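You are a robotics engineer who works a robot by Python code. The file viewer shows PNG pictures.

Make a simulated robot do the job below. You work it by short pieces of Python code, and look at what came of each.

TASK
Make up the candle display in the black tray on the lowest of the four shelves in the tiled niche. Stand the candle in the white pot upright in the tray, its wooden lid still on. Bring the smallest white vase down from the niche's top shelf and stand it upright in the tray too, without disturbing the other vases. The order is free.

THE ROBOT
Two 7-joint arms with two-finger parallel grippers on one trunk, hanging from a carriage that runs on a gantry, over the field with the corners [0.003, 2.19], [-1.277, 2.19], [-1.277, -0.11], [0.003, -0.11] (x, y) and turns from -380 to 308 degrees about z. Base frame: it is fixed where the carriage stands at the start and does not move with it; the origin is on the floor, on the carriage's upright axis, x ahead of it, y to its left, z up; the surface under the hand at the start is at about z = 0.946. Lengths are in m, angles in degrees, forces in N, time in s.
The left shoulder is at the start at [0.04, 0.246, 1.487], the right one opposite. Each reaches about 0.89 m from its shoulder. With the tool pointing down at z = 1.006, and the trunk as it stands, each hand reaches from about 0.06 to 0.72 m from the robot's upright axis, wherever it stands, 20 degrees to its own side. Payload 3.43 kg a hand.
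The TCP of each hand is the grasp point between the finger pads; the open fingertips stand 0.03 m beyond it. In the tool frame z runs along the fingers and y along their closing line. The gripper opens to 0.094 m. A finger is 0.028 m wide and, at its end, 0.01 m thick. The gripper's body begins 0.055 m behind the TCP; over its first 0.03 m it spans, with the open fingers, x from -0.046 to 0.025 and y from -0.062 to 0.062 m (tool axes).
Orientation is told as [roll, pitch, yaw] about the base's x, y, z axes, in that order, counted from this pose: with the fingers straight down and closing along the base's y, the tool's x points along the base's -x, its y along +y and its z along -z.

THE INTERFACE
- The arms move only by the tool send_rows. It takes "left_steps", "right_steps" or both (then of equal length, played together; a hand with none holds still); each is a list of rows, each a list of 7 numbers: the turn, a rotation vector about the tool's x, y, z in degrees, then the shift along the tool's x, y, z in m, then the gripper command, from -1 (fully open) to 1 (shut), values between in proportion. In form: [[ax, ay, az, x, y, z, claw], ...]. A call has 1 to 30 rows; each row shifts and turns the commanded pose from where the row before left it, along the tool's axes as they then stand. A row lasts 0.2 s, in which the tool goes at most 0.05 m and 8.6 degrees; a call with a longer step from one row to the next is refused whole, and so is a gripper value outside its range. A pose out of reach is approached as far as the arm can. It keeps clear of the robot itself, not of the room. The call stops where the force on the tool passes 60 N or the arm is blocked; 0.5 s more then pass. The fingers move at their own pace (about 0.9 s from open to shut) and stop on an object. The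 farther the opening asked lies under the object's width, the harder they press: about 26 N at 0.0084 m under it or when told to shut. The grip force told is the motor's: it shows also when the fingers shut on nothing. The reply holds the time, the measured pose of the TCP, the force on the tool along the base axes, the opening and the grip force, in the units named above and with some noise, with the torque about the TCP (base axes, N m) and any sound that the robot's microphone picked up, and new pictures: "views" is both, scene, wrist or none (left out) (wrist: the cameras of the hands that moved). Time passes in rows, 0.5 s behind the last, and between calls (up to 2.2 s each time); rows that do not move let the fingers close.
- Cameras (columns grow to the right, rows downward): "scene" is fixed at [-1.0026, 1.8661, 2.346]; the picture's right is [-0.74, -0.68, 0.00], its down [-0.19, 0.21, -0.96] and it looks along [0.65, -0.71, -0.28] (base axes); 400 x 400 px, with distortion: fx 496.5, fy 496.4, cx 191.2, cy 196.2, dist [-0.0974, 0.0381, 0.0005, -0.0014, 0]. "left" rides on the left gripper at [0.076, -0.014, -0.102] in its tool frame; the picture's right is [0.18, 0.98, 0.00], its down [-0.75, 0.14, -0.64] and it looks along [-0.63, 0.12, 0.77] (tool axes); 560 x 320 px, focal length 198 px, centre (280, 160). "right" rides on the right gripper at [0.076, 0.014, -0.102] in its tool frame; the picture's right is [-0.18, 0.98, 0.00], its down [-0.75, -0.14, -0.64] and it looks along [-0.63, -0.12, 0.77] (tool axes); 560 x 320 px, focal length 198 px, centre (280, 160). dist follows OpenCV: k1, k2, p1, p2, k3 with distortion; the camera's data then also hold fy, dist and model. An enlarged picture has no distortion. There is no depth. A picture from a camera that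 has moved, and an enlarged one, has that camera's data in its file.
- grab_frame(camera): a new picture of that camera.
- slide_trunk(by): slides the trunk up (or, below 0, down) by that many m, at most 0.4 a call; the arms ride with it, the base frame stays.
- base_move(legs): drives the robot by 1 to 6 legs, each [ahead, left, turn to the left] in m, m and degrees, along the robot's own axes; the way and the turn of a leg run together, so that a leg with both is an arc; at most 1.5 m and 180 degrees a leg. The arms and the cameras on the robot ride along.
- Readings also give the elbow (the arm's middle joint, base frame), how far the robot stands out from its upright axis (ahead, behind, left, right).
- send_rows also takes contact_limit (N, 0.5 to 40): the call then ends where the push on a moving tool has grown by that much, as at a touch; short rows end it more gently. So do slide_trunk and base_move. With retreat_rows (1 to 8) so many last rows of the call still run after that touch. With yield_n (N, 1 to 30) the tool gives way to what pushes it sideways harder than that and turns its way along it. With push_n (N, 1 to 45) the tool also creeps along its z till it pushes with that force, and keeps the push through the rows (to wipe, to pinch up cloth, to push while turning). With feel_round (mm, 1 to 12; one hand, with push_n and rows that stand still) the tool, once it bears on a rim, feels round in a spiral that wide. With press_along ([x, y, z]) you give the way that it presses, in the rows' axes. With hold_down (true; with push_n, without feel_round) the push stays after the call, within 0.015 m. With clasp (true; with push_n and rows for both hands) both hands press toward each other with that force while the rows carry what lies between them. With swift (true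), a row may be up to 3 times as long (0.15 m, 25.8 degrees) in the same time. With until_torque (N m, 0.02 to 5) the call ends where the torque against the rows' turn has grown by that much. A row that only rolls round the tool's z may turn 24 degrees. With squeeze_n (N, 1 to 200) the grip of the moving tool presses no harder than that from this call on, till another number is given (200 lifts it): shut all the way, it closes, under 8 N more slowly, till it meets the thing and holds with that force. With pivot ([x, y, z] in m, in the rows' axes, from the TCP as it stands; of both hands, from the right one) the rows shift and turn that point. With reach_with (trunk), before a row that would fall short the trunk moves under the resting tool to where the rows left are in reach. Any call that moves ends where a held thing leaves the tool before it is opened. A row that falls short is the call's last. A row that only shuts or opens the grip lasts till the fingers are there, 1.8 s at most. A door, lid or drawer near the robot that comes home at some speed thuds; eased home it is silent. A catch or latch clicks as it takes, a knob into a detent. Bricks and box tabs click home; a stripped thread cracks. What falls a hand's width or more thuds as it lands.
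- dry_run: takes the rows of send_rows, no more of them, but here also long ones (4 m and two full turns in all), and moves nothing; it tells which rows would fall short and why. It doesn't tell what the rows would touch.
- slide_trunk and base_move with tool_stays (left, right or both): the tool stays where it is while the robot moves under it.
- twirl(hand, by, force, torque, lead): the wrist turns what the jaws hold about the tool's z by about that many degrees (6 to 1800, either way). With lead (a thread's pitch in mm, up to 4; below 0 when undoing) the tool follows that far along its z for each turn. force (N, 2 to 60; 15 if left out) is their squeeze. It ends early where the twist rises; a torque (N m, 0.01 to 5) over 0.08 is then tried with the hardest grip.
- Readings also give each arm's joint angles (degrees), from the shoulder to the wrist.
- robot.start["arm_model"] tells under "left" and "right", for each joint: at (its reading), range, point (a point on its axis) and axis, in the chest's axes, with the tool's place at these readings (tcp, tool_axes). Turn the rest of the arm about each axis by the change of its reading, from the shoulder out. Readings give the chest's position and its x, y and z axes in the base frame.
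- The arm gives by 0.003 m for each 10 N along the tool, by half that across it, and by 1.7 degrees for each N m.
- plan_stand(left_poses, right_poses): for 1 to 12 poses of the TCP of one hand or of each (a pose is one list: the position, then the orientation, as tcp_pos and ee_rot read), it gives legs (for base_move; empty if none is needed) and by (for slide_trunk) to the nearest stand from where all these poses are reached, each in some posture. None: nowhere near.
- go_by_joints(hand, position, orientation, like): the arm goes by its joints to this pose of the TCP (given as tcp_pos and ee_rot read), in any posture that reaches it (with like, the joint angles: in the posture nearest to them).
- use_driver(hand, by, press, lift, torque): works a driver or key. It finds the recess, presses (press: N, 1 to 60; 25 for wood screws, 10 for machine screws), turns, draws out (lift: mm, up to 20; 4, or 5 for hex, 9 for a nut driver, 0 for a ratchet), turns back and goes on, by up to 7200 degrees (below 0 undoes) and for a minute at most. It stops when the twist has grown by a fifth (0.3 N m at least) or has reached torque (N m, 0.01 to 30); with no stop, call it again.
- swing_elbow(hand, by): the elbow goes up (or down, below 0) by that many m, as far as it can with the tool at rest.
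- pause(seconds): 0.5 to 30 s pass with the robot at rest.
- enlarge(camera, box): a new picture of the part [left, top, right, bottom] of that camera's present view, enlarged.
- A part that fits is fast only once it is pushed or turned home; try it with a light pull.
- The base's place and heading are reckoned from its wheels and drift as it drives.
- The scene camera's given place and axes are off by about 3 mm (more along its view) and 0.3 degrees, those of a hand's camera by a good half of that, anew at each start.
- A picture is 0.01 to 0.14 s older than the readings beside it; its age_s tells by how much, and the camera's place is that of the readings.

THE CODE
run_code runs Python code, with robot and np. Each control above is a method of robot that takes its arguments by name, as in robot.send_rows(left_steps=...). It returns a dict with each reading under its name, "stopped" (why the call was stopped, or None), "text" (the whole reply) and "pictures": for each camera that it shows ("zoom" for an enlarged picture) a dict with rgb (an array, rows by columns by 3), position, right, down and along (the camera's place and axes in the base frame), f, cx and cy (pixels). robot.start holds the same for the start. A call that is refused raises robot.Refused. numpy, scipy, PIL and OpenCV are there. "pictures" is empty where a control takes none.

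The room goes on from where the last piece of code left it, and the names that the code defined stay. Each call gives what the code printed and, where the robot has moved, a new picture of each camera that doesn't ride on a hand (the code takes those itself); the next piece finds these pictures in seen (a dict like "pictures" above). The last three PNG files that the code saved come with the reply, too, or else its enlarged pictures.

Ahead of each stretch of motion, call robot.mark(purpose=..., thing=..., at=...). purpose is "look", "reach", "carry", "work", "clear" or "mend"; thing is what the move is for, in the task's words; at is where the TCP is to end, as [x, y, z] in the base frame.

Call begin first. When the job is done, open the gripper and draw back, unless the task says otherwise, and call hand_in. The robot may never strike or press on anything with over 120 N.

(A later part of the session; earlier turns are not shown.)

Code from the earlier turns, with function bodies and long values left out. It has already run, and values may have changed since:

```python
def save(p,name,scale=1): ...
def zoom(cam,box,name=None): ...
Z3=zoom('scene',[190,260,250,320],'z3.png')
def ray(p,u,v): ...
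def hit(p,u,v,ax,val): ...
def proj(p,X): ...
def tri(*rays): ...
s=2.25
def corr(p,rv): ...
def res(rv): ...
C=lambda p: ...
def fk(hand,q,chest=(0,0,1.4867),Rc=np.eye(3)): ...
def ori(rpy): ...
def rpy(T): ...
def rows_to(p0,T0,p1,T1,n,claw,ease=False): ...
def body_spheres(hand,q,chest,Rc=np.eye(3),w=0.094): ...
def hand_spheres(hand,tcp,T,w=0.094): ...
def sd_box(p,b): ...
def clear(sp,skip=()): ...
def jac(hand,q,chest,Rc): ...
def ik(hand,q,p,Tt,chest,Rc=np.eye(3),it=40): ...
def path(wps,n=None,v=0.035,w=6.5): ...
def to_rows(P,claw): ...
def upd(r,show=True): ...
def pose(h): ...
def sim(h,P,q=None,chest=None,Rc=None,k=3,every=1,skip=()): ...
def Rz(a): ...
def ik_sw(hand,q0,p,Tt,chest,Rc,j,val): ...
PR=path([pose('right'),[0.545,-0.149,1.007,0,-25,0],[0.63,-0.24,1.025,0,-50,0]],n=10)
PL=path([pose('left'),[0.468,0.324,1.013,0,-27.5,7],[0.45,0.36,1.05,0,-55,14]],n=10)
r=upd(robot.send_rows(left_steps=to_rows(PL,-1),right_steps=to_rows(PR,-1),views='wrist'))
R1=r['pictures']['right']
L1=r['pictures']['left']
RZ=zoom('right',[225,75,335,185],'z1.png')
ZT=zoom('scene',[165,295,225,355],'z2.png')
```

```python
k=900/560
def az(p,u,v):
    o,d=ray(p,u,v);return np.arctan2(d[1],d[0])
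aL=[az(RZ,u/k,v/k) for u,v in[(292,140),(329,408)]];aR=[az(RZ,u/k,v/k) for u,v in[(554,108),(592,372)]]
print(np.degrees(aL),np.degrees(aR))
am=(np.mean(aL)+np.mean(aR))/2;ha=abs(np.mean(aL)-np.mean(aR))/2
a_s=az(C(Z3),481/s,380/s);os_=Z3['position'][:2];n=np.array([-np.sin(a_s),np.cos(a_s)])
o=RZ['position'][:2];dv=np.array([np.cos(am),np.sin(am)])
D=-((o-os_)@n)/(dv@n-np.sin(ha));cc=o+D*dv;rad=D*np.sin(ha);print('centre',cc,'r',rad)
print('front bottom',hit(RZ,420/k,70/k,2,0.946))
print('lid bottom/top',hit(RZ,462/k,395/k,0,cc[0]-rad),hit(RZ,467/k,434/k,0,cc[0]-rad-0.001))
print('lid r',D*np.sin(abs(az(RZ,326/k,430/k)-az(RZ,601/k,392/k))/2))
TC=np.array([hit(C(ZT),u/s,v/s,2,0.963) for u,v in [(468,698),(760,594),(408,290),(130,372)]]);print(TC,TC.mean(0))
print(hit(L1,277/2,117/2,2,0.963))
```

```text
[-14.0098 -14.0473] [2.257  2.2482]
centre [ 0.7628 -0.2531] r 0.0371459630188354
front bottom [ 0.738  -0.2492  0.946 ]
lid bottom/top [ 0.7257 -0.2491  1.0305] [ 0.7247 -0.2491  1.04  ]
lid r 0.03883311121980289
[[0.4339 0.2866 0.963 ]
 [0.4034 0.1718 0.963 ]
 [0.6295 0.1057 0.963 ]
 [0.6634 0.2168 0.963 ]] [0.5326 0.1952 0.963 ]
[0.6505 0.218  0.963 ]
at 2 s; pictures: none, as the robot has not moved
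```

```python
G=[0.755,-0.2532,1.003,0,-55,0]
P2=path([pose('right'),[0.69,-0.2525,1.010,0,-55,0],G],v=0.025)
q=sim('right',P2)
tc=np.array([0.531,0.195]);tu=np.array([0.958,-0.286])
cpos=tc+0.058*tu;print(cpos)
yw=40;dv=np.array([np.cos(np.radians(yw)),np.sin(np.radians(yw))]);pl=cpos-0.01*dv
P3=path([G,[0.748,-0.25,1.04,0,-55,0],[0.67,-0.05,1.055,0,-55,20],[*pl,1.04,0,-55,yw],[*pl,1.015,0,-55,yw]])
sim('right',P3,q)
```

```text
0 [  0.63   -0.239   1.025  -0.1   -49.8     0.2  ] [  9.   7.  -8.  85.  -0. -44.  11.] 0.0 elb [ 0.13 -0.28  1.16] [(0.049, 'finger', 'shelf1'), (0.051, 'j5', 'shelf2'), (0.063, 'cam', 'shelf1')]
1 [  0.644  -0.243   1.021  -0.065 -51.61    0.13 ] [ 11.   7.  -8.  81.  -0. -40.  11.] 0.0 elb [ 0.14 -0.28  1.16] [(0.045, 'finger', 'shelf1'), (0.054, 'cam', 'shelf1'), (0.058, 'j5', 'shelf2')]
2 [  0.665  -0.249   1.015  -0.022 -53.875   0.043] [ 14.   7.  -8.  75.  -0. -35.  11.] 0.0 elb [ 0.15 -0.28  1.17] [(0.04, 'finger', 'shelf1'), (0.043, 'cam', 'shelf1'), (0.066, 'j5', 'shelf2')]
3 [  0.691  -0.253   1.01    0.    -55.      0.   ] [ 19.   7.  -8.  68.  -1. -31.  11.] 0.0 elb [ 0.18 -0.28  1.18] [(0.035, 'cam', 'shelf1'), (0.035, 'finger', 'shelf1'), (0.07, 'j5', 'shelf2')]
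4 [  0.717  -0.253   1.006   0.    -55.      0.   ] [ 24.   6.  -8.  59.  -1. -28.  10.] 0.0 elb [ 0.21 -0.27  1.19] [(0.032, 'cam', 'shelf1'), (0.032, 'finger', 'shelf1'), (0.066, 'fore', 'shelf2')]
5 [  0.74   -0.253   1.004   0.    -55.      0.   ] [ 30.   5.  -8.  51.  -1. -25.  10.] 0.0 elb [ 0.23 -0.27  1.21] [(0.029, 'finger', 'shelf1'), (0.03, 'cam', 'shelf1'), (0.05, 'fore', 'shelf2')]
6 [  0.755  -0.253   1.003   0.    -55.      0.   ] [ 34.   4.  -8.  44.  -1. -22.  10.] 0.0 elb [ 0.25 -0.27  1.22] [(0.028, 'finger', 'shelf1'), (0.029, 'cam', 'shelf1'), (0.035, 'fore', 'shelf2')]
[0.5866 0.1784]
0 [  0.755  -0.253   1.003   0.    -55.      0.   ] [ 34.   4.  -8.  44.  -1. -22.  10.] 0.0 elb [ 0.25 -0.27  1.22] [(0.028, 'finger', 'shelf1'), (0.029, 'cam', 'shelf1'), (0.035, 'fore', 'shelf2')]
1 [  0.752  -0.252   1.023   0.    -55.      0.   ] [ 32.   5.  -8.  51.  -1. -27.  10.] 0.0 elb [ 0.24 -0.27  1.22] [(0.037, 'fore', 'shelf2'), (0.048, 'finger', 'shelf1'), (0.049, 'cam', 'shelf1')]
2 [  0.748  -0.25    1.04    0.    -55.      0.   ] [ 30.   5.  -8.  56.  -1. -31.  10.] 0.0 elb [ 0.24 -0.27  1.21] [(0.036, 'fore', 'shelf2'), (0.04, 'j5', 'shelf2'), (0.054, 'finger', 'back')]
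3 [  0.742  -0.243   1.043   0.    -55.      0.435] [ 28.   5.  -8.  59.  -1. -32.  10.] 0.0 elb [ 0.23 -0.27  1.2 ] [(0.038, 'j5', 'shelf2'), (0.039, 'fore', 'shelf2'), (0.06, 'finger', 'back')]
4 [  0.734  -0.227   1.047   0.    -55.      1.963] [ 27.   5.  -9.  62.  -2. -33.  10.] 0.0 elb [ 0.22 -0.27  1.2 ] [(0.037, 'j5', 'shelf2'), (0.043, 'fore', 'shelf2'), (0.065, 'j6', 'shelf2')]
5 [  0.723  -0.2     1.05    0.    -55.      4.646] [ 25.   4. -10.  66.  -2. -35.  10.] 0.0 elb [ 0.21 -0.26  1.19] [(0.035, 'j5', 'shelf2'), (0.046, 'fore', 'shelf2'), (0.062, 'j6', 'shelf2')]
6 [  0.711  -0.165   1.052   0.    -55.      8.325] [ 23.   3. -12.  69.  -3. -36.   9.] 0.0 elb [ 0.2  -0.25  1.19] [(0.035, 'j5', 'shelf2'), (0.05, 'fore', 'shelf2'), (0.06, 'j6', 'shelf2')]
7 [  0.696  -0.124   1.054   0.    -55.     12.61 ] [ 22.   1. -15.  71.  -4. -37.   8.] 0.0 elb [ 0.19 -0.24  1.18] [(0.034, 'j5', 'shelf2'), (0.051, 'fore', 'shelf2'), (0.058, 'j6', 'shelf2')]
8 [  0.682  -0.081   1.055   0.    -55.     16.913] [ 20.  -0. -17.  73.  -5. -37.   7.] 0.0 elb [ 0.19 -0.23  1.18] [(0.034, 'j5', 'shelf2'), (0.053, 'fore', 'shelf2'), (0.058, 'j6', 'shelf2')]
9 [  0.668  -0.044   1.055   0.    -55.     20.558] [ 20.  -2. -20.  74.  -5. -38.   6.] 0.0 elb [ 0.18 -0.22  1.18] [(0.034, 'j5', 'shelf2'), (0.055, 'fore', 'shelf2'), (0.058, 'j6', 'shelf2')]
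10 [  0.652  -0.004   1.055   0.    -55.     24.251] [ 19.  -4. -23.  74.  -5. -38.   5.] 0.0 elb [ 0.18 -0.21  1.18] [(0.035, 'j5', 'shelf2'), (0.056, 'fore', 'shelf2'), (0.058, 'j6', 'shelf2')]
11 [  0.634   0.04    1.054   0.    -55.     28.227] [ 18.  -6. -26.  74.  -4. -38.   4.] 0.0 elb [ 0.17 -0.2   1.18] [(0.036, 'j5', 'shelf2'), (0.057, 'fore', 'shelf2'), (0.06, 'j6', 'shelf2')]
12 [  0.616   0.082   1.052   0.    -55.     32.019] [ 18.  -8. -29.  72.  -4. -37.   3.] 0.0 elb [ 0.17 -0.18  1.18] [(0.036, 'j5', 'shelf2'), (0.058, 'fore', 'shelf2'), (0.062, 'j6', 'shelf2')]
13 [  0.601   0.118   1.05    0.    -55.     35.249] [ 19. -10. -31.  70.  -4. -36.   2.] 0.0 elb [ 0.17 -0.17  1.18] [(0.037, 'j5', 'shelf2'), (0.058, 'fore', 'shelf2'), (0.064, 'j6', 'shelf2')]
14 [  0.59    0.146   1.048   0.    -55.     37.676] [ 19. -12. -33.  68.  -4. -35.   1.] 0.0 elb [ 0.17 -0.16  1.18] [(0.039, 'j5', 'shelf2'), (0.059, 'fore', 'shelf2'), (0.067, 'j6', 'shelf2')]
15 [  0.583   0.163   1.045   0.    -55.     39.211] [ 19. -13. -34.  67.  -4. -35.   1.] 0.0 elb [ 0.17 -0.15  1.19] [(0.041, 'j5', 'shelf2'), (0.061, 'fore', 'shelf2'), (0.07, 'cam', 'shelf1')]
16 [  0.579   0.171   1.042   0.    -55.     39.911] [ 20. -13. -35.  65.  -3. -34.   1.] 0.0001 elb [ 0.17 -0.15  1.19] [(0.043, 'j5', 'shelf2'), (0.062, 'fore', 'shelf2'), (0.067, 'cam', 'shelf1')]
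17 [  0.579   0.172   1.035   0.    -55.     40.   ] [ 20. -14. -35.  64.  -3. -33.   1.] 0.0001 elb [ 0.18 -0.15  1.19] [(0.048, 'j5', 'shelf2'), (0.06, 'cam', 'shelf1'), (0.06, 'finger', 'shelf1')]
18 [  0.579   0.172   1.015   0.    -55.     40.   ] [ 20. -14. -35.  60.  -3. -29.   1.] 0.0 elb [ 0.18 -0.15  1.19] [(0.04, 'finger', 'shelf1'), (0.041, 'cam', 'shelf1'), (0.063, 'j5', 'shelf2')]
at 2 s; pictures: none, as the robot has not moved
```

```python
robot.mark(purpose='reach',thing='the candle in the white pot',at=G[:3])
r=upd(robot.send_rows(right_steps=to_rows(P2,-1),views='wrist'))
R2=r['pictures']['right'];save(R2,'r.png',2)
```

```text
clock: 4.2
left_tcp_pos: [0.4487, 0.359, 1.0487]
left_ee_rot: [-0.4, -54.9, 14.4]
left_contact_force: [0.1, 0.2, 0.1]
left_ft_torque: [-0.01, -0.03, 0.03]
left_gripper_width: 0.0938
left_grasp_force: 0.0
left_joint angles: [-19.8, -7.6, 17.2, 115.8, -4.4, -39.8, -0.6]
left_elbow: [-0.0464, 0.2117, 1.161]
right_tcp_pos: [0.7535, -0.255, 1.0022]
right_ee_rot: [0.6, -55.3, -0.6]
right_contact_force: [0.4, -0.3, 0.8]
right_ft_torque: [-0.02, -0.01, 0.01]
right_gripper_width: 0.094
right_grasp_force: 0.1
right_joint angles: [33.9, 4.3, -8.2, 43.4, -1.1, -21.6, 10.0]
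right_elbow: [0.2559, -0.2652, 1.2214]
right joints allow a turn about the tool's z of: [310.0, -310.0]
trunk travel left (down, up): [-0.64, 0.141]
robot x, y, heading: [-0.0015, -0.0029, -0.4]
stands out: [0.787, 0.115, 0.422, 0.323]
chest position: [0.0004, 0.0015, 1.4867]
chest axes: [[1.0, 0.0, -0.0002], [0.0, 1.0, 0.0], [0.0002, 0.0, 1.0]]
at 4 s; pictures: scene, r.png
```

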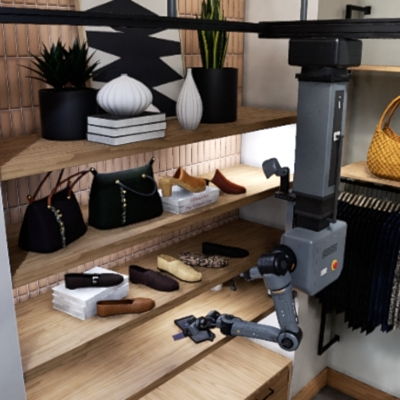

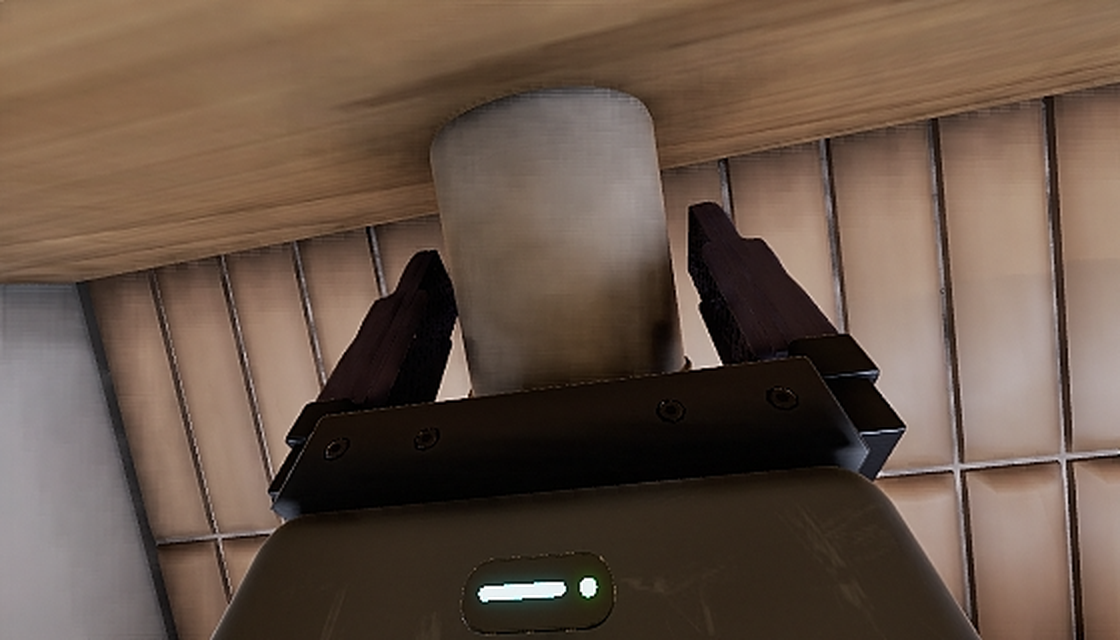

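```python
a1=np.mean([az(R2,u/2,v/2) for u,v in[(432,170),(470,380)]]);a2=np.mean([az(R2,u/2,v/2) for u,v in[(655,135),(683,345)]])
ha2=abs(a1-a2)/2;am2=(a1+a2)/2;print(R2['position'],np.degrees([a1,a2]))
rr_=(R2['position'][0]-RZ['position'][0])/(np.cos(am)/np.sin(ha)-np.cos(am2)/np.sin(ha2))
print(rr_,R2['position'][:2]+rr_/np.sin(ha2)*np.array([np.cos(am2),np.sin(am2)]))
p=pose('right');T=ori(p[3:])
for y in(-0.047,0.047):
    for x in (-0.014,0.014): print(proj(R2,p[:3]+T@[x,y,0.03])*2)
```

```text
[ 0.6262 -0.2401  0.9987] [-21.1343   9.6811]
0.03789955048000313 [ 0.7681 -0.2543]
[454.8342 298.1131]
[428.423  238.8807]
[684.7217 262.6254]
[685.8715 193.9238]
at 4 s; pictures: none, as the robot has not moved
```

```python
robot.mark(purpose='reach',thing='the candle in the white pot',at=[0.757,-0.254,1.002])
T=ori(pose('right')[3:]);d=T.T@np.array([0.003,0.0,0])
r=upd(robot.send_rows(right_steps=[[0,0,0,*map(float,d),1]]+[[0,0,0,0,0,0,1]]*3,views='wrist'))
R3=r['pictures']['right'];save(R3,'r.png',2)
```

```text
clock: 5.3
left_tcp_pos: [0.449, 0.3589, 1.0488]
left_ee_rot: [-0.4, -54.9, 14.4]
left_contact_force: [-0.1, -0.3, 0.2]
left_mean force: [0.01, -0.23, -0.07]
left_ft_torque: [-0.03, 0.02, -0.05]
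left_gripper_width: 0.0938
left_grasp_force: 0.0
left_joint angles: [-19.8, -7.6, 17.2, 115.8, -4.4, -39.8, -0.5]
left_elbow: [-0.0448, 0.2107, 1.1596]
right_tcp_pos: [0.7561, -0.2541, 1.0029]
right_ee_rot: [0.6, -55.0, -0.6]
right_contact_force: [0.0, -0.3, 0.7]
right_mean force: [0.19, -0.07, 0.27]
right_ft_torque: [0.12, -0.02, 0.02]
right_gripper_width: 0.0781
right_grasp_force: 26.2
right_joint angles: [34.7, 4.2, -8.2, 42.2, -1.2, -21.3, 9.9]
right_elbow: [0.2621, -0.2651, 1.2288]
right joints allow a turn about the tool's z of: [310.0, -310.0]
trunk travel left (down, up): [-0.64, 0.141]
robot x, y, heading: [-0.0015, -0.0029, -0.4]
stands out: [0.79, 0.115, 0.422, 0.323]
chest position: [0.0006, 0.0015, 1.4867]
chest axes: [[1.0, 0.0, 0.0], [0.0, 1.0, 0.0], [0.0, 0.0, 1.0]]
at 5 s; pictures: scene, r.png
```

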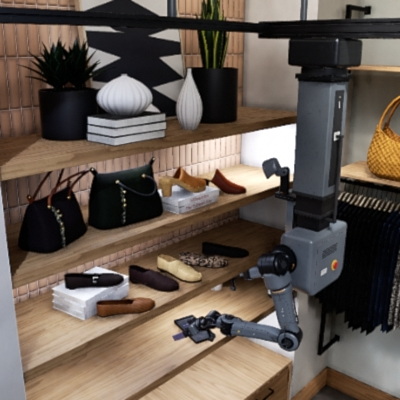

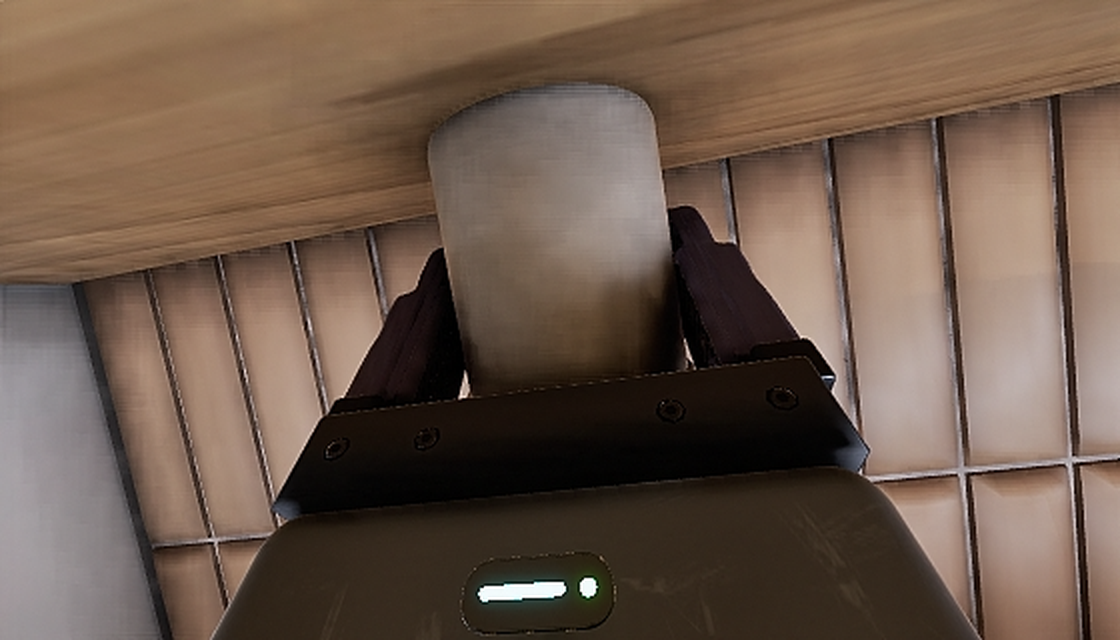

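```python
RZ3=zoom('right',[160,30,440,220],'z1.png')
_=zoom('scene',[200,265,250,315],'z2.png')
print(hit(R2,540/2,90/2,2,0.946),hit(R3,541/2,87/2,2,0.946))
```

```text
(320, 560, 3) {'position': array([ 0.6294, -0.2397,  0.9987]), 'right': array([0.1072, 0.9819, 0.1565]), 'down': array([-0.096 , -0.1465,  0.9846]), 'along': array([ 0.9896, -0.1205,  0.0785]), 'f': 334.0, 'cx': 246.3, 'cy': 218.9, 'age_s': 0.091}
(400, 400, 3) {'position': array([-1.0026,  1.8661,  2.346 ]), 'right': array([-0.7358, -0.6772,  0.    ]), 'down': array([-0.1888,  0.2051, -0.9604]), 'along': array([ 0.6503, -0.7067, -0.2787]), 'f': 3914.8, 'cx': -68.7, 'cy': -543.6, 'age_s': 0.101}
[ 0.7366 -0.2493  0.946 ] [ 0.7375 -0.2482  0.946 ]
at 5 s; pictures: z1.png, z2.png
```

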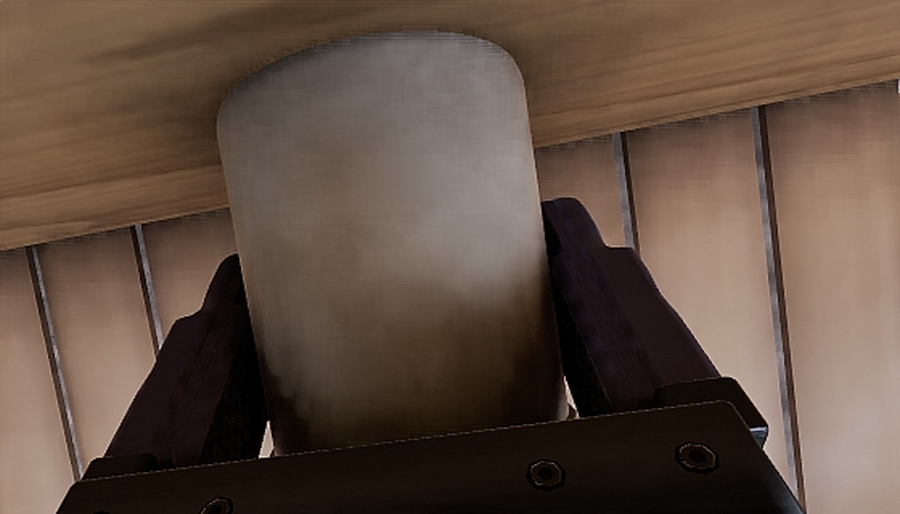

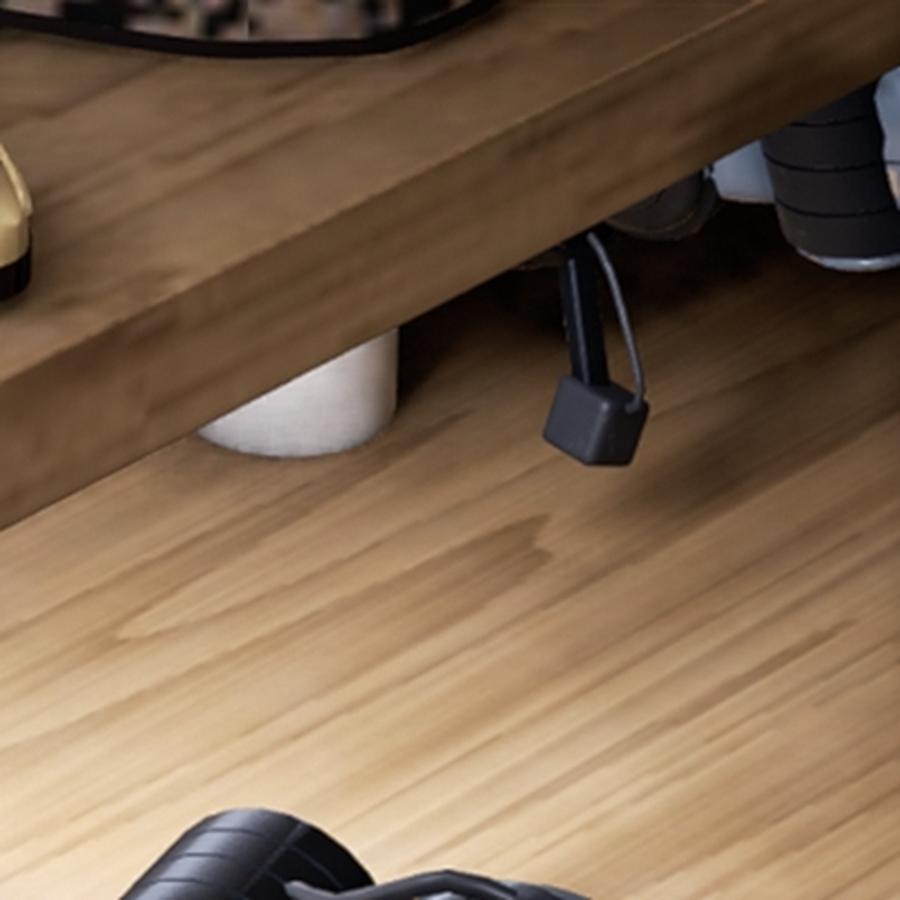

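```python
yw=38;dv=np.array([np.cos(np.radians(yw)),np.sin(np.radians(yw))]);cpos=tc+0.056*tu;pl=cpos-0.016*dv
g=pose('right');print(g,pl)
robot.mark(purpose='carry',thing='the candle in the white pot',at=[float(pl[0]),float(pl[1]),1.007])
P=path([g,g+[-0.008,0.005,0.035,0,0,0]],n=4)
r=upd(robot.send_rows(right_steps=to_rows(P,1),views='wrist'))
R4=r['pictures']['right'];save(R4,'r.png',2)
```

```text
[  0.7561  -0.2541   1.0029   0.6    -55.      -0.6   ] [0.572  0.1691]
clock: 6.6
left_tcp_pos: [0.4486, 0.3592, 1.0488]
left_ee_rot: [-0.4, -54.9, 14.4]
left_contact_force: [0.3, 0.0, -0.6]
left_ft_torque: [0.02, 0.02, -0.01]
left_gripper_width: 0.0938
left_grasp_force: 0.1
left_joint angles: [-19.8, -7.6, 17.2, 115.8, -4.4, -39.8, -0.5]
left_elbow: [-0.0448, 0.2107, 1.1596]
right_tcp_pos: [0.7488, -0.2482, 1.0379]
right_ee_rot: [0.4, -54.9, -0.5]
right_contact_force: [0.5, -0.3, -3.9]
right_ft_torque: [0.01, 0.01, 0.03]
right_gripper_width: 0.0781
right_grasp_force: 25.6
right_joint angles: [30.3, 4.7, -8.1, 55.0, -1.0, -29.9, 10.1]
right_elbow: [0.2377, -0.2678, 1.2096]
right joints allow a turn about the tool's z of: [100.0, -310.0]
trunk travel left (down, up): [-0.64, 0.141]
robot x, y, heading: [-0.0015, -0.0029, -0.4]
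stands out: [0.782, 0.115, 0.422, 0.326]
chest position: [0.0003, 0.0016, 1.4866]
chest axes: [[1.0, 0.0, -0.0003], [0.0, 1.0, 0.0001], [0.0003, -0.0001, 1.0]]
at 7 s; pictures: scene, r.png
```

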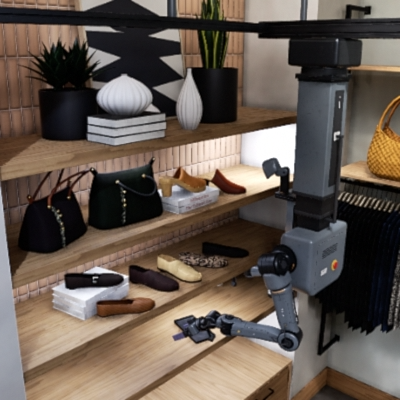

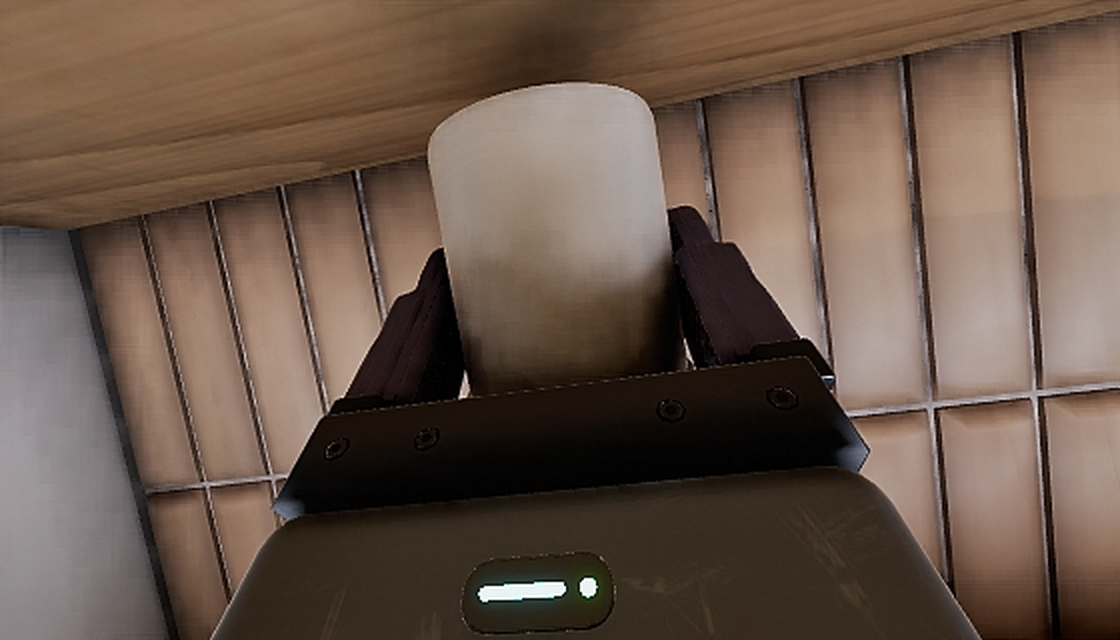

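```python
P=path([pose('right'),[0.665,-0.04,1.05,0.6,-55,19],[pl[0]+0.008,pl[1]-0.018,1.043,0.6,-55,yw-1],[*pl,1.022,0.6,-55,yw]],n=18)
print(P[-6:])
r=upd(robot.send_rows(right_steps=to_rows(P,1),views='wrist'))
R5=r['pictures']['right'];save(R5,'r.png',2)
ZT2=zoom('scene',[165,290,225,350],'z1.png')
L2=robot.grab_frame(camera='left')['pictures']['left'];save(L2,'l.png',2)
```

```text
[[  0.6087   0.0874   1.0477   0.6    -55.      31.6709]
 [  0.5977   0.1117   1.0464   0.6    -55.      33.9225]
 [  0.5886   0.1321   1.0449   0.6    -55.      35.6343]
 [  0.5813   0.1483   1.0433   0.6    -55.      36.8199]
 [  0.5759   0.1604   1.0353   0.6    -55.      37.5508]
 [  0.572    0.1691   1.022    0.6    -55.      38.    ]]
clock: 10.7
left_tcp_pos: [0.4492, 0.3573, 1.0486]
left_ee_rot: [-0.4, -54.9, 14.4]
left_contact_force: [-0.1, -0.3, 1.2]
left_ft_torque: [-0.02, 0.05, -0.01]
left_gripper_width: 0.0938
left_grasp_force: 0.1
left_joint angles: [-19.8, -7.6, 17.2, 115.9, -4.4, -39.8, -0.6]
left_elbow: [-0.0444, 0.2076, 1.1598]
right_tcp_pos: [0.5708, 0.1694, 1.0213]
right_ee_rot: [0.2, -54.9, 38.4]
right_contact_force: [-0.3, -0.1, -4.2]
right_ft_torque: [-0.02, 0.05, 0.02]
right_gripper_width: 0.0781
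right_grasp_force: 26.5
right_joint angles: [22.4, -9.4, -43.7, 62.7, -0.9, -30.7, 10.8]
right_elbow: [0.1883, -0.1673, 1.1923]
right joints allow a turn about the tool's z of: [0.0, -300.0]
trunk travel left (down, up): [-0.64, 0.141]
robot x, y, heading: [-0.0015, -0.0029, -0.4]
stands out: [0.628, 0.115, 0.422, 0.312]
chest position: [0.0004, 0.0013, 1.4864]
chest axes: [[1.0, 0.0, -0.0002], [0.0, 1.0, -0.0002], [0.0002, 0.0002, 1.0]]
(400, 400, 3) {'position': array([-1.0026,  1.8661,  2.346 ]), 'right': array([-0.7358, -0.6772,  0.    ]), 'down': array([-0.1888,  0.2051, -0.9604]), 'along': array([ 0.6503, -0.7067, -0.2787]), 'f': 3248.4, 'cx': 174.2, 'cy': -615.8, 'age_s': 0.109}
at 11 s; pictures: scene, r.png, z1.png, l.png
```

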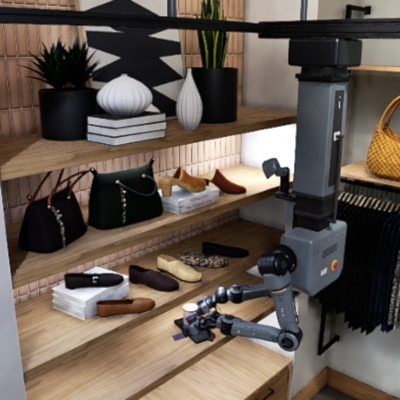

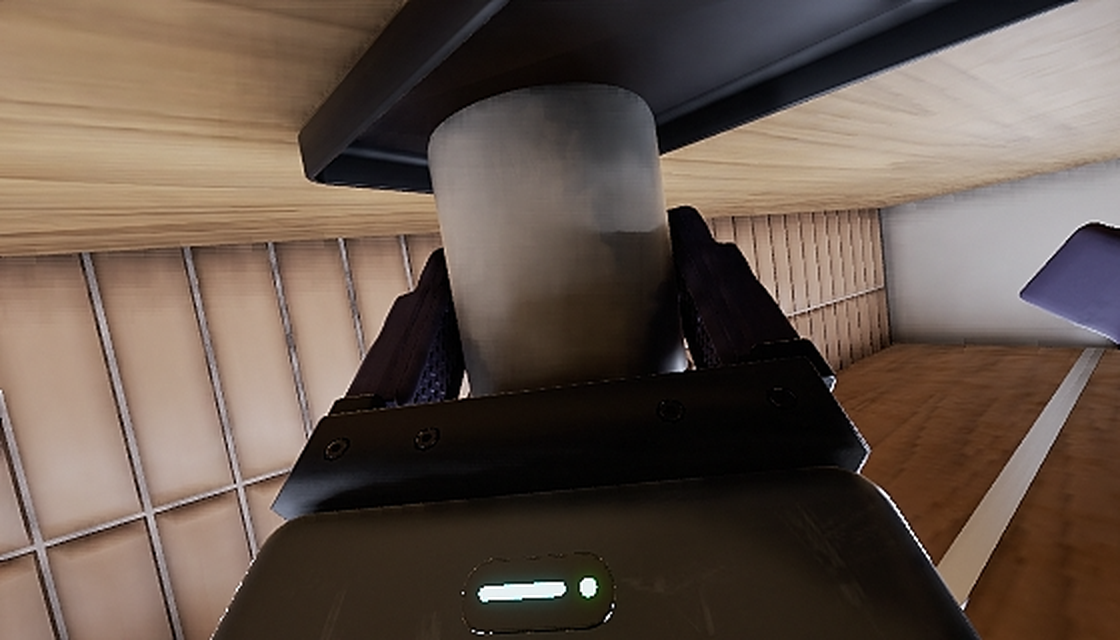

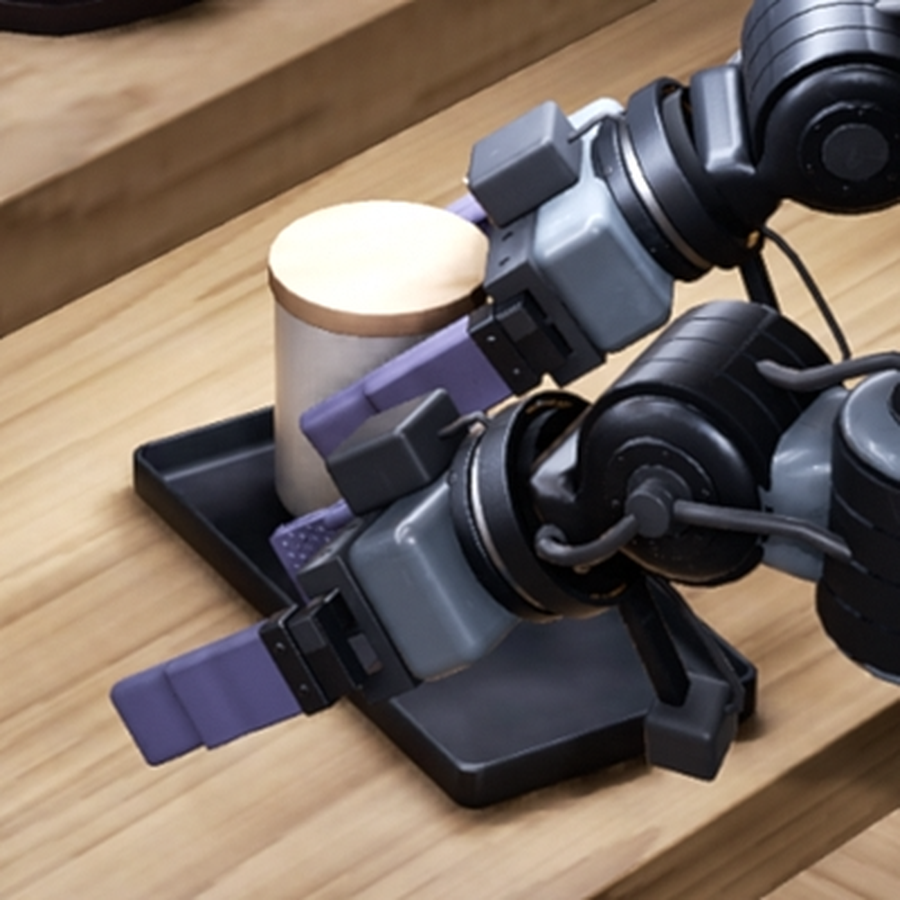

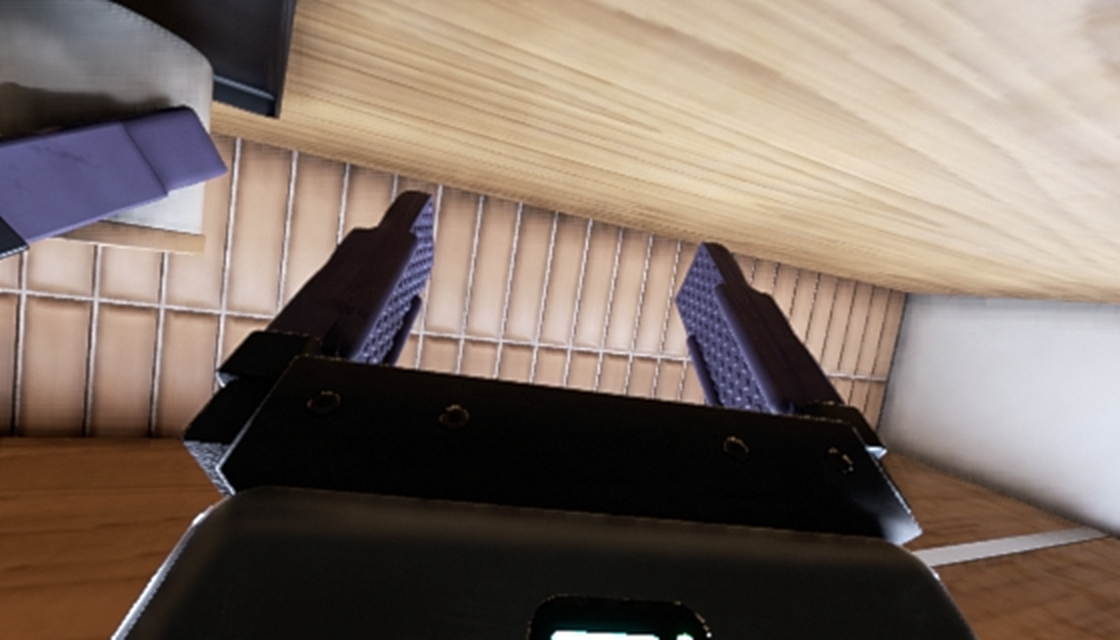

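```python
tv=np.array([-tu[1],tu[0]])
def intray(X): return np.array([(X[:2]-tc)@tu,(X[:2]-tc)@tv])
print('rim by right cam',[intray(hit(R5,u/2,v/2,2,0.963)) for u,v in[(312,181),(430,193),(662,154),(1078,0),(497,0)]])
print('rim by scene',[intray(x) for x in TC])
zl=0.946+0.094+(1.0213-1.0029)
print('lid by scene',intray(hit(C(ZT2),382/s,256/s,2,zl)))
p=pose('right');print('by hand',intray(p[:2]+0.016*dv))
```

```text
rim by right cam [array([ 0.1248, -0.0526]), array([ 0.1259, -0.0032]), array([0.0421, 0.0643]), array([-0.0744,  0.0652]), array([ 0.0152, -0.0552])]
rim by scene [array([-0.1192,  0.06  ]), array([-0.1156, -0.0587]), array([ 0.1199, -0.0574]), array([0.1206, 0.0588])]
lid by scene [ 0.0465 -0.0036]
by hand [ 0.0547 -0.0001]
at 11 s; pictures: none, as the robot has not moved
```

```python
p=pose('right');off=0.006*tu+0.003*tv
P=np.array([p,p+[*(off*0.6),-0.005,0,0,0],p+[*off,-0.010,0,0,0]]+[p+[*off,-0.010-0.002*i,0,0,0] for i in range(1,6)])
r=upd(robot.send_rows(right_steps=to_rows(P,1),contact_limit=3.5,views='wrist'))
save(r['pictures']['right'],'r.png',2)
```

```text
clock: 12.5
left_tcp_pos: [0.4492, 0.3575, 1.0486]
left_ee_rot: [-0.4, -54.9, 14.4]
left_contact_force: [0.6, -0.6, 0.3]
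left_ft_torque: [0.01, 0.01, 0.02]
left_gripper_width: 0.0938
left_grasp_force: 0.1
left_joint angles: [-19.8, -7.6, 17.2, 115.8, -4.4, -39.8, -0.5]
left_elbow: [-0.0435, 0.2124, 1.1599]
right_tcp_pos: [0.579, 0.17, 1.0082]
right_ee_rot: [0.2, -55.0, 38.3]
right_contact_force: [-0.6, 1.3, -3.0]
right_ft_torque: [0.03, 0.01, 0.01]
right_gripper_width: 0.0781
right_grasp_force: 25.8
right_joint angles: [23.9, -10.6, -43.2, 57.7, -1.2, -27.5, 10.8]
right_elbow: [0.1948, -0.1636, 1.196]
right joints allow a turn about the tool's z of: [0.0, -300.0]
trunk travel left (down, up): [-0.64, 0.141]
robot x, y, heading: [-0.0015, -0.0029, -0.4]
stands out: [0.635, 0.115, 0.422, 0.313]
chest position: [0.0005, 0.0015, 1.4864]
chest axes: [[1.0, 0.0, -0.0002], [0.0, 1.0, 0.0], [0.0002, 0.0, 1.0]]
stopped in row 6 (right hand): the force on the tool changed by as much as was asked; the commanded pose now lies on the row's line, as far along as the tool got
at 12 s; pictures: scene, r.png
```

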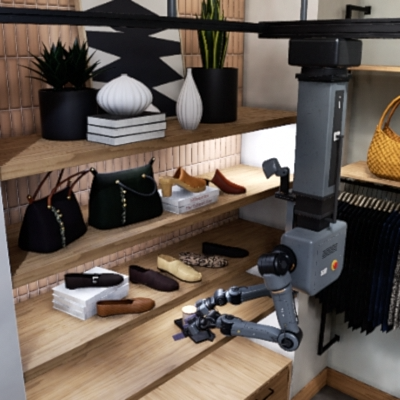

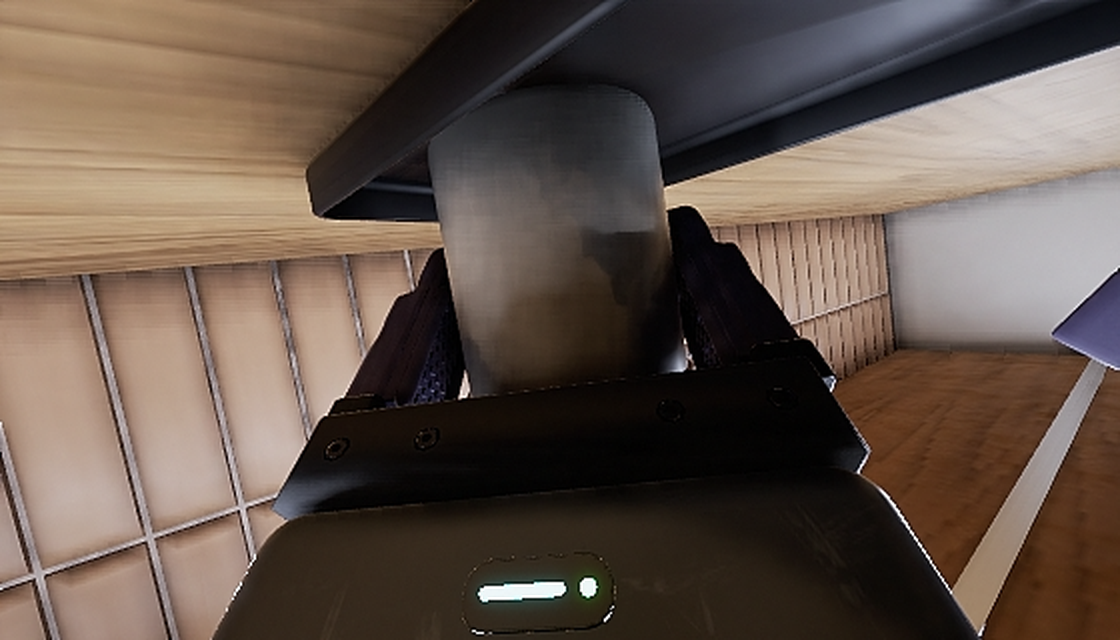

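```python
p=pose('right');p1=p+[0,0,-0.0008,0,0,0]
park=[0.38,-0.12,1.04,0,-50,20]
P=path([p1,p1+[-0.07*dv[0],-0.07*dv[1],0.008,0,0,0],park],n=13)
sim('right',P,every=3)
robot.mark(purpose='clear',thing='the candle in the white pot',at=park[:3])
r=upd(robot.send_rows(right_steps=to_rows(np.array([p,p1]),1)+[[0,0,0,0,0,0,-1]]),False)
print(r['right_gripper_width'],r['right_contact_force'],r['stopped'])
if r['right_gripper_width']>0.092:
    r=upd(robot.send_rows(right_steps=to_rows(P,-1),views='wrist'))
    R6=r['pictures']['right'];save(R6,'r.png',2)
    ZT3=zoom('scene',[165,290,225,350],'z1.png')
```

```text
0 [  0.579   0.17    1.007   0.2   -55.     38.3  ] [ 24. -10. -43.  58.  -1. -28.  11.] 0.0 elb [ 0.19 -0.16  1.19] [(0.033, 'cam', 'shelf1'), (0.033, 'finger', 'shelf1'), (0.069, 'j5', 'shelf2')]
3 [  0.528   0.132   1.015   0.2   -55.     38.3  ] [ 14.  -2. -44.  77.  -1. -34.  10.] 0.0 elb [ 0.14 -0.21  1.16] [(0.04, 'cam', 'shelf1'), (0.04, 'finger', 'shelf1'), (0.073, 'j5', 'shelf2')]
6 [  0.468   0.06    1.024   0.177 -54.434  36.23 ] [  3.   9. -43.  97.   1. -39.  11.] 0.0 elb [ 0.08 -0.28  1.15] [(0.049, 'finger', 'shelf1'), (0.055, 'cam', 'shelf1'), (0.086, 'j6', 'shelf2')]
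9 [  0.414  -0.027   1.033   0.103 -52.584  29.456] [ -9.  20. -40. 113.   7. -42.  11.] 0.0 elb [ 0.01 -0.34  1.16] [(0.058, 'finger', 'shelf1'), (0.097, 'j6', 'shelf2'), (0.099, 'cam', 'shelf1')]
12 [  0.385  -0.103   1.039   0.02  -50.503  21.843] [-18.  28. -36. 121.  12. -43.  13.] 0.0 elb [-0.03 -0.39  1.19] [(0.063, 'finger', 'shelf1'), (0.111, 'body', 'shelf1'), (0.113, 'body', 'shelf2')]
13 [  0.38  -0.12   1.04   0.   -50.    20.  ] [-19.  29. -34. 123.  13. -43.  15.] 0.0 elb [-0.04 -0.4   1.19] [(0.064, 'finger', 'shelf1'), (0.113, 'body', 'shelf2'), (0.114, 'body', 'shelf1')]
0.0941 [-0.1, 0.2, -0.1] None
clock: 16.5
left_tcp_pos: [0.4496, 0.3577, 1.0488]
left_ee_rot: [-0.4, -54.9, 14.4]
left_contact_force: [-0.3, -0.1, -0.1]
left_ft_torque: [-0.01, -0.01, -0.02]
left_gripper_width: 0.0938
left_grasp_force: 0.0
left_joint angles: [-19.8, -7.6, 17.3, 115.9, -4.5, -39.9, -0.5]
left_elbow: [-0.0475, 0.2081, 1.1592]
right_tcp_pos: [0.3798, -0.1208, 1.0389]
right_ee_rot: [0.5, -50.4, 19.7]
right_contact_force: [-0.2, -0.8, 1.1]
right_ft_torque: [0.02, 0.02, 0.0]
right_gripper_width: 0.0941
right_grasp_force: 0.0
right_joint angles: [-19.8, 29.2, -33.7, 122.5, 12.3, -42.4, 14.9]
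right_elbow: [-0.0402, -0.3945, 1.1922]
right joints allow a turn about the tool's z of: [140.0, -240.0]
trunk travel left (down, up): [-0.64, 0.141]
robot x, y, heading: [-0.0015, -0.0029, -0.4]
stands out: [0.495, 0.115, 0.422, 0.476]
chest position: [-0.0005, 0.0006, 1.4864]
chest axes: [[1.0, 0.0, 0.0001], [0.0, 1.0, 0.0], [-0.0001, 0.0, 1.0]]
(400, 400, 3) {'position': array([-1.0026,  1.8661,  2.346 ]), 'right': array([-0.7358, -0.6772,  0.    ]), 'down': array([-0.1888,  0.2051, -0.9604]), 'along': array([ 0.6503, -0.7067, -0.2787]), 'f': 3248.4, 'cx': 174.2, 'cy': -615.8, 'age_s': 0.099}
at 16 s; pictures: scene, r.png, z1.png
```

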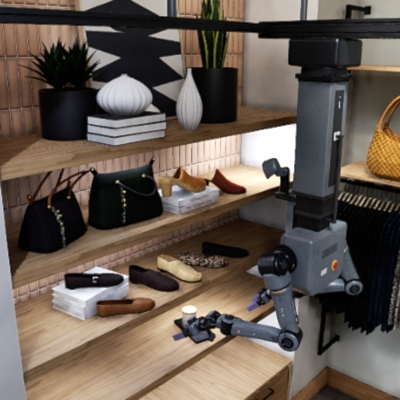

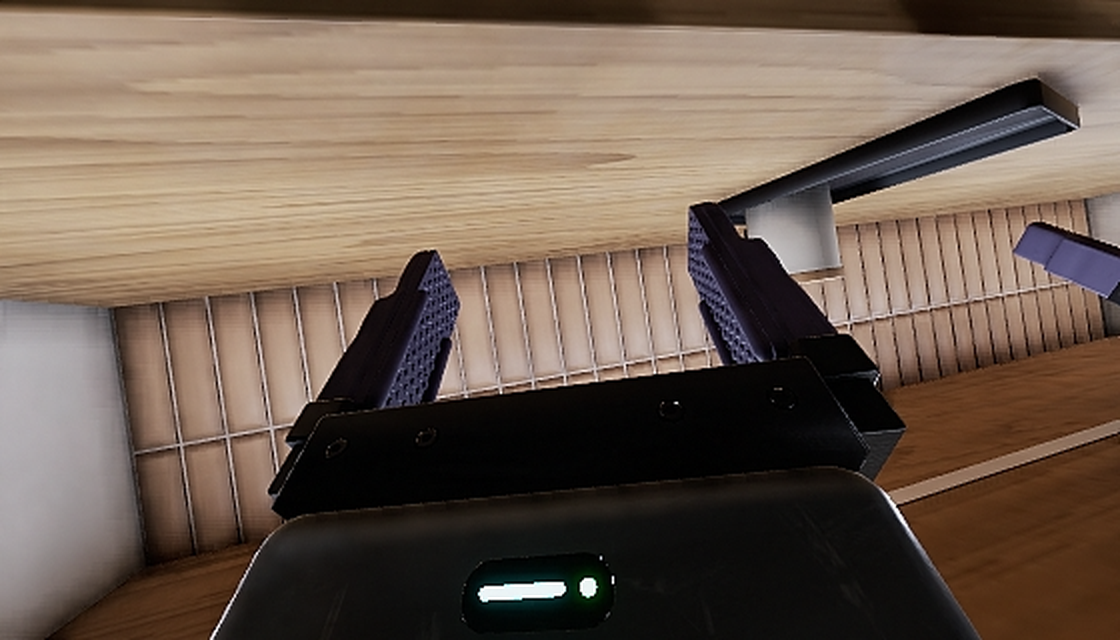

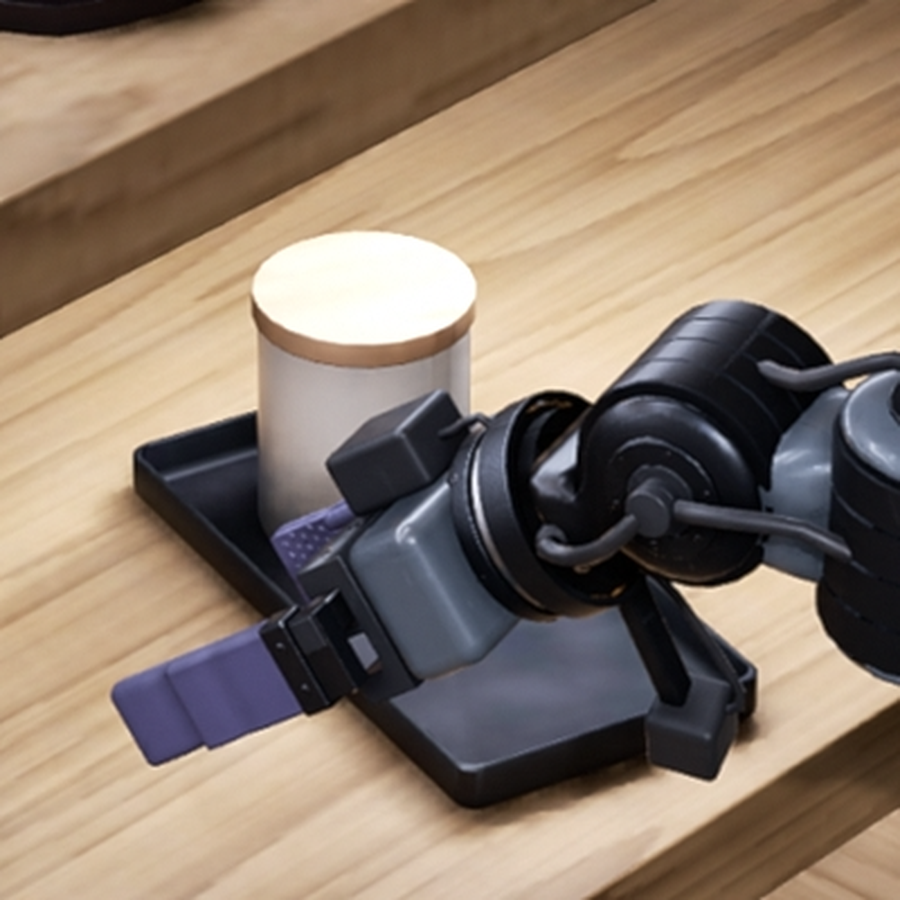

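```python
print('candle',hit(C(ZT3),364/s,288/s,2,0.951+0.094),intray(hit(C(ZT3),364/s,288/s,2,0.951+0.094)))
bx,by=-0.32,0.17
ch=np.array([bx,by,1.6265]);p0=pose('left')+[bx,by,0.14,0,0,0]
P=path([p0,[0.27,0.47,1.6,0,-62,5],[0.29,0.435,2.12,0,-62,0]],n=26)
q=sim('left',P,chest=ch,every=2)
print(np.linalg.norm(np.array(to_rows(P,-1))[:,3:6],axis=1).max())
```

```text
candle [0.5801 0.1816 1.045 ] [0.0509 0.0012]
0 [  0.13    0.528   1.189  -0.4   -54.9    14.4  ] [-20.  -8.  17. 116.  -4. -40.  -1.] 0.0 elb [-0.37  0.38  1.3 ] [(0.213, 'finger', 'shelf2'), (0.248, 'body', 'shelf2'), (0.304, 'finger', 'shelf1')]
2 [  0.149   0.521   1.229  -0.342 -55.938  13.234] [-17.  -7.  16. 120.  -4. -45.  -1.] 0.0 elb [-0.35  0.38  1.3 ] [(0.184, 'finger', 'shelf2'), (0.231, 'body', 'shelf2'), (0.297, 'j7', 'shelf2')]
4 [  0.174   0.512   1.282  -0.266 -57.276  11.758] [-12.  -6.  14. 123.  -3. -53.  -3.] 0.0 elb [-0.32  0.39  1.29] [(0.157, 'finger', 'shelf2'), (0.215, 'body', 'shelf2'), (0.278, 'j7', 'shelf2')]
6 [  0.203   0.502   1.346  -0.18  -58.802  10.059] [ -4.  -5.  12. 126.  -0. -62.  -4.] 0.0 elb [-0.27  0.4   1.29] [(0.136, 'finger', 'shelf2'), (0.216, 'body', 'shelf2'), (0.27, 'j7', 'shelf2')]
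8 [  0.231   0.491   1.422  -0.095 -60.305   8.268] [  6.  -1.   9. 127.   3. -73.  -5.] 0.0 elb [-0.21  0.41  1.29] [(0.149, 'finger', 'shelf2'), (0.203, 'body', 'shelf3'), (0.221, 'finger', 'shelf3')]
10 [  0.255   0.48    1.505  -0.029 -61.487   6.549] [ 19.   2.   6. 126.   4. -84.  -4.] 0.0 elb [-0.14  0.43  1.32] [(0.138, 'finger', 'shelf3'), (0.145, 'body', 'shelf3'), (0.2, 'finger', 'shelf2')]
12 [  0.27    0.471   1.594  -0.    -61.998   5.078] [ 34.   3.   4. 123.   4. -95.  -3.] 0.0 elb [-0.07  0.44  1.36] [(0.071, 'finger', 'shelf3'), (0.127, 'body', 'shelf3'), (0.186, 'j7', 'shelf3')]
14 [  0.276   0.462   1.686   0.    -62.      3.832] [  50.    4.    3.  117.    3. -105.   -3.] 0.0 elb [-0.    0.44  1.43] [(0.067, 'finger', 'shelf3'), (0.152, 'body', 'shelf3'), (0.198, 'j7', 'shelf3')]
16 [  0.281   0.455   1.778   0.    -62.      2.694] [  65.    4.    2.  108.    3. -111.   -3.] 0.0 elb [0.04 0.44 1.51] [(0.117, 'finger', 'shelf3'), (0.175, 'body', 'shelf4'), (0.195, 'body', 'shelf3')]
18 [  0.285   0.448   1.865   0.    -62.      1.735] [  80.    3.    1.   96.    3. -114.   -3.] 0.0 elb [0.06 0.43 1.6 ] [(0.122, 'body', 'shelf4'), (0.123, 'finger', 'shelf4'), (0.155, 'body', 'books')]
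20 [  0.288   0.443   1.946   0.    -62.      0.999] [  93.    2.    0.   81.    2. -113.   -3.] 0.0 elb [0.06 0.43 1.68] [(0.061, 'finger', 'shelf4'), (0.099, 'finger', 'books'), (0.113, 'body', 'shelf4')]
22 [  0.289   0.439   2.016   0.    -62.      0.487] [ 107.    2.    0.   65.    2. -109.   -3.] 0.0 elb [0.04 0.43 1.75] [(0.052, 'finger', 'shelf4'), (0.065, 'finger', 'books'), (0.124, 'body', 'books')]
24 [  0.29    0.437   2.075   0.    -62.      0.171] [ 120.    1.    0.   44.    2. -103.   -3.] 0.0 elb [-0.    0.43  1.82] [(0.065, 'finger', 'books'), (0.072, 'finger', 'shelf4'), (0.11, 'finger', 'tall')]
26 [  0.29    0.435   2.12    0.    -62.      0.   ] [138.   1.   0.  15.   0. -90.  -2.] 0.0052 elb [-0.08  0.43  1.9 ] [(0.068, 'finger', 'books'), (0.099, 'finger', 'shelf4'), (0.11, 'finger', 'tall')]
0.04640695762635058
at 16 s; pictures: none, as the robot has not moved
```

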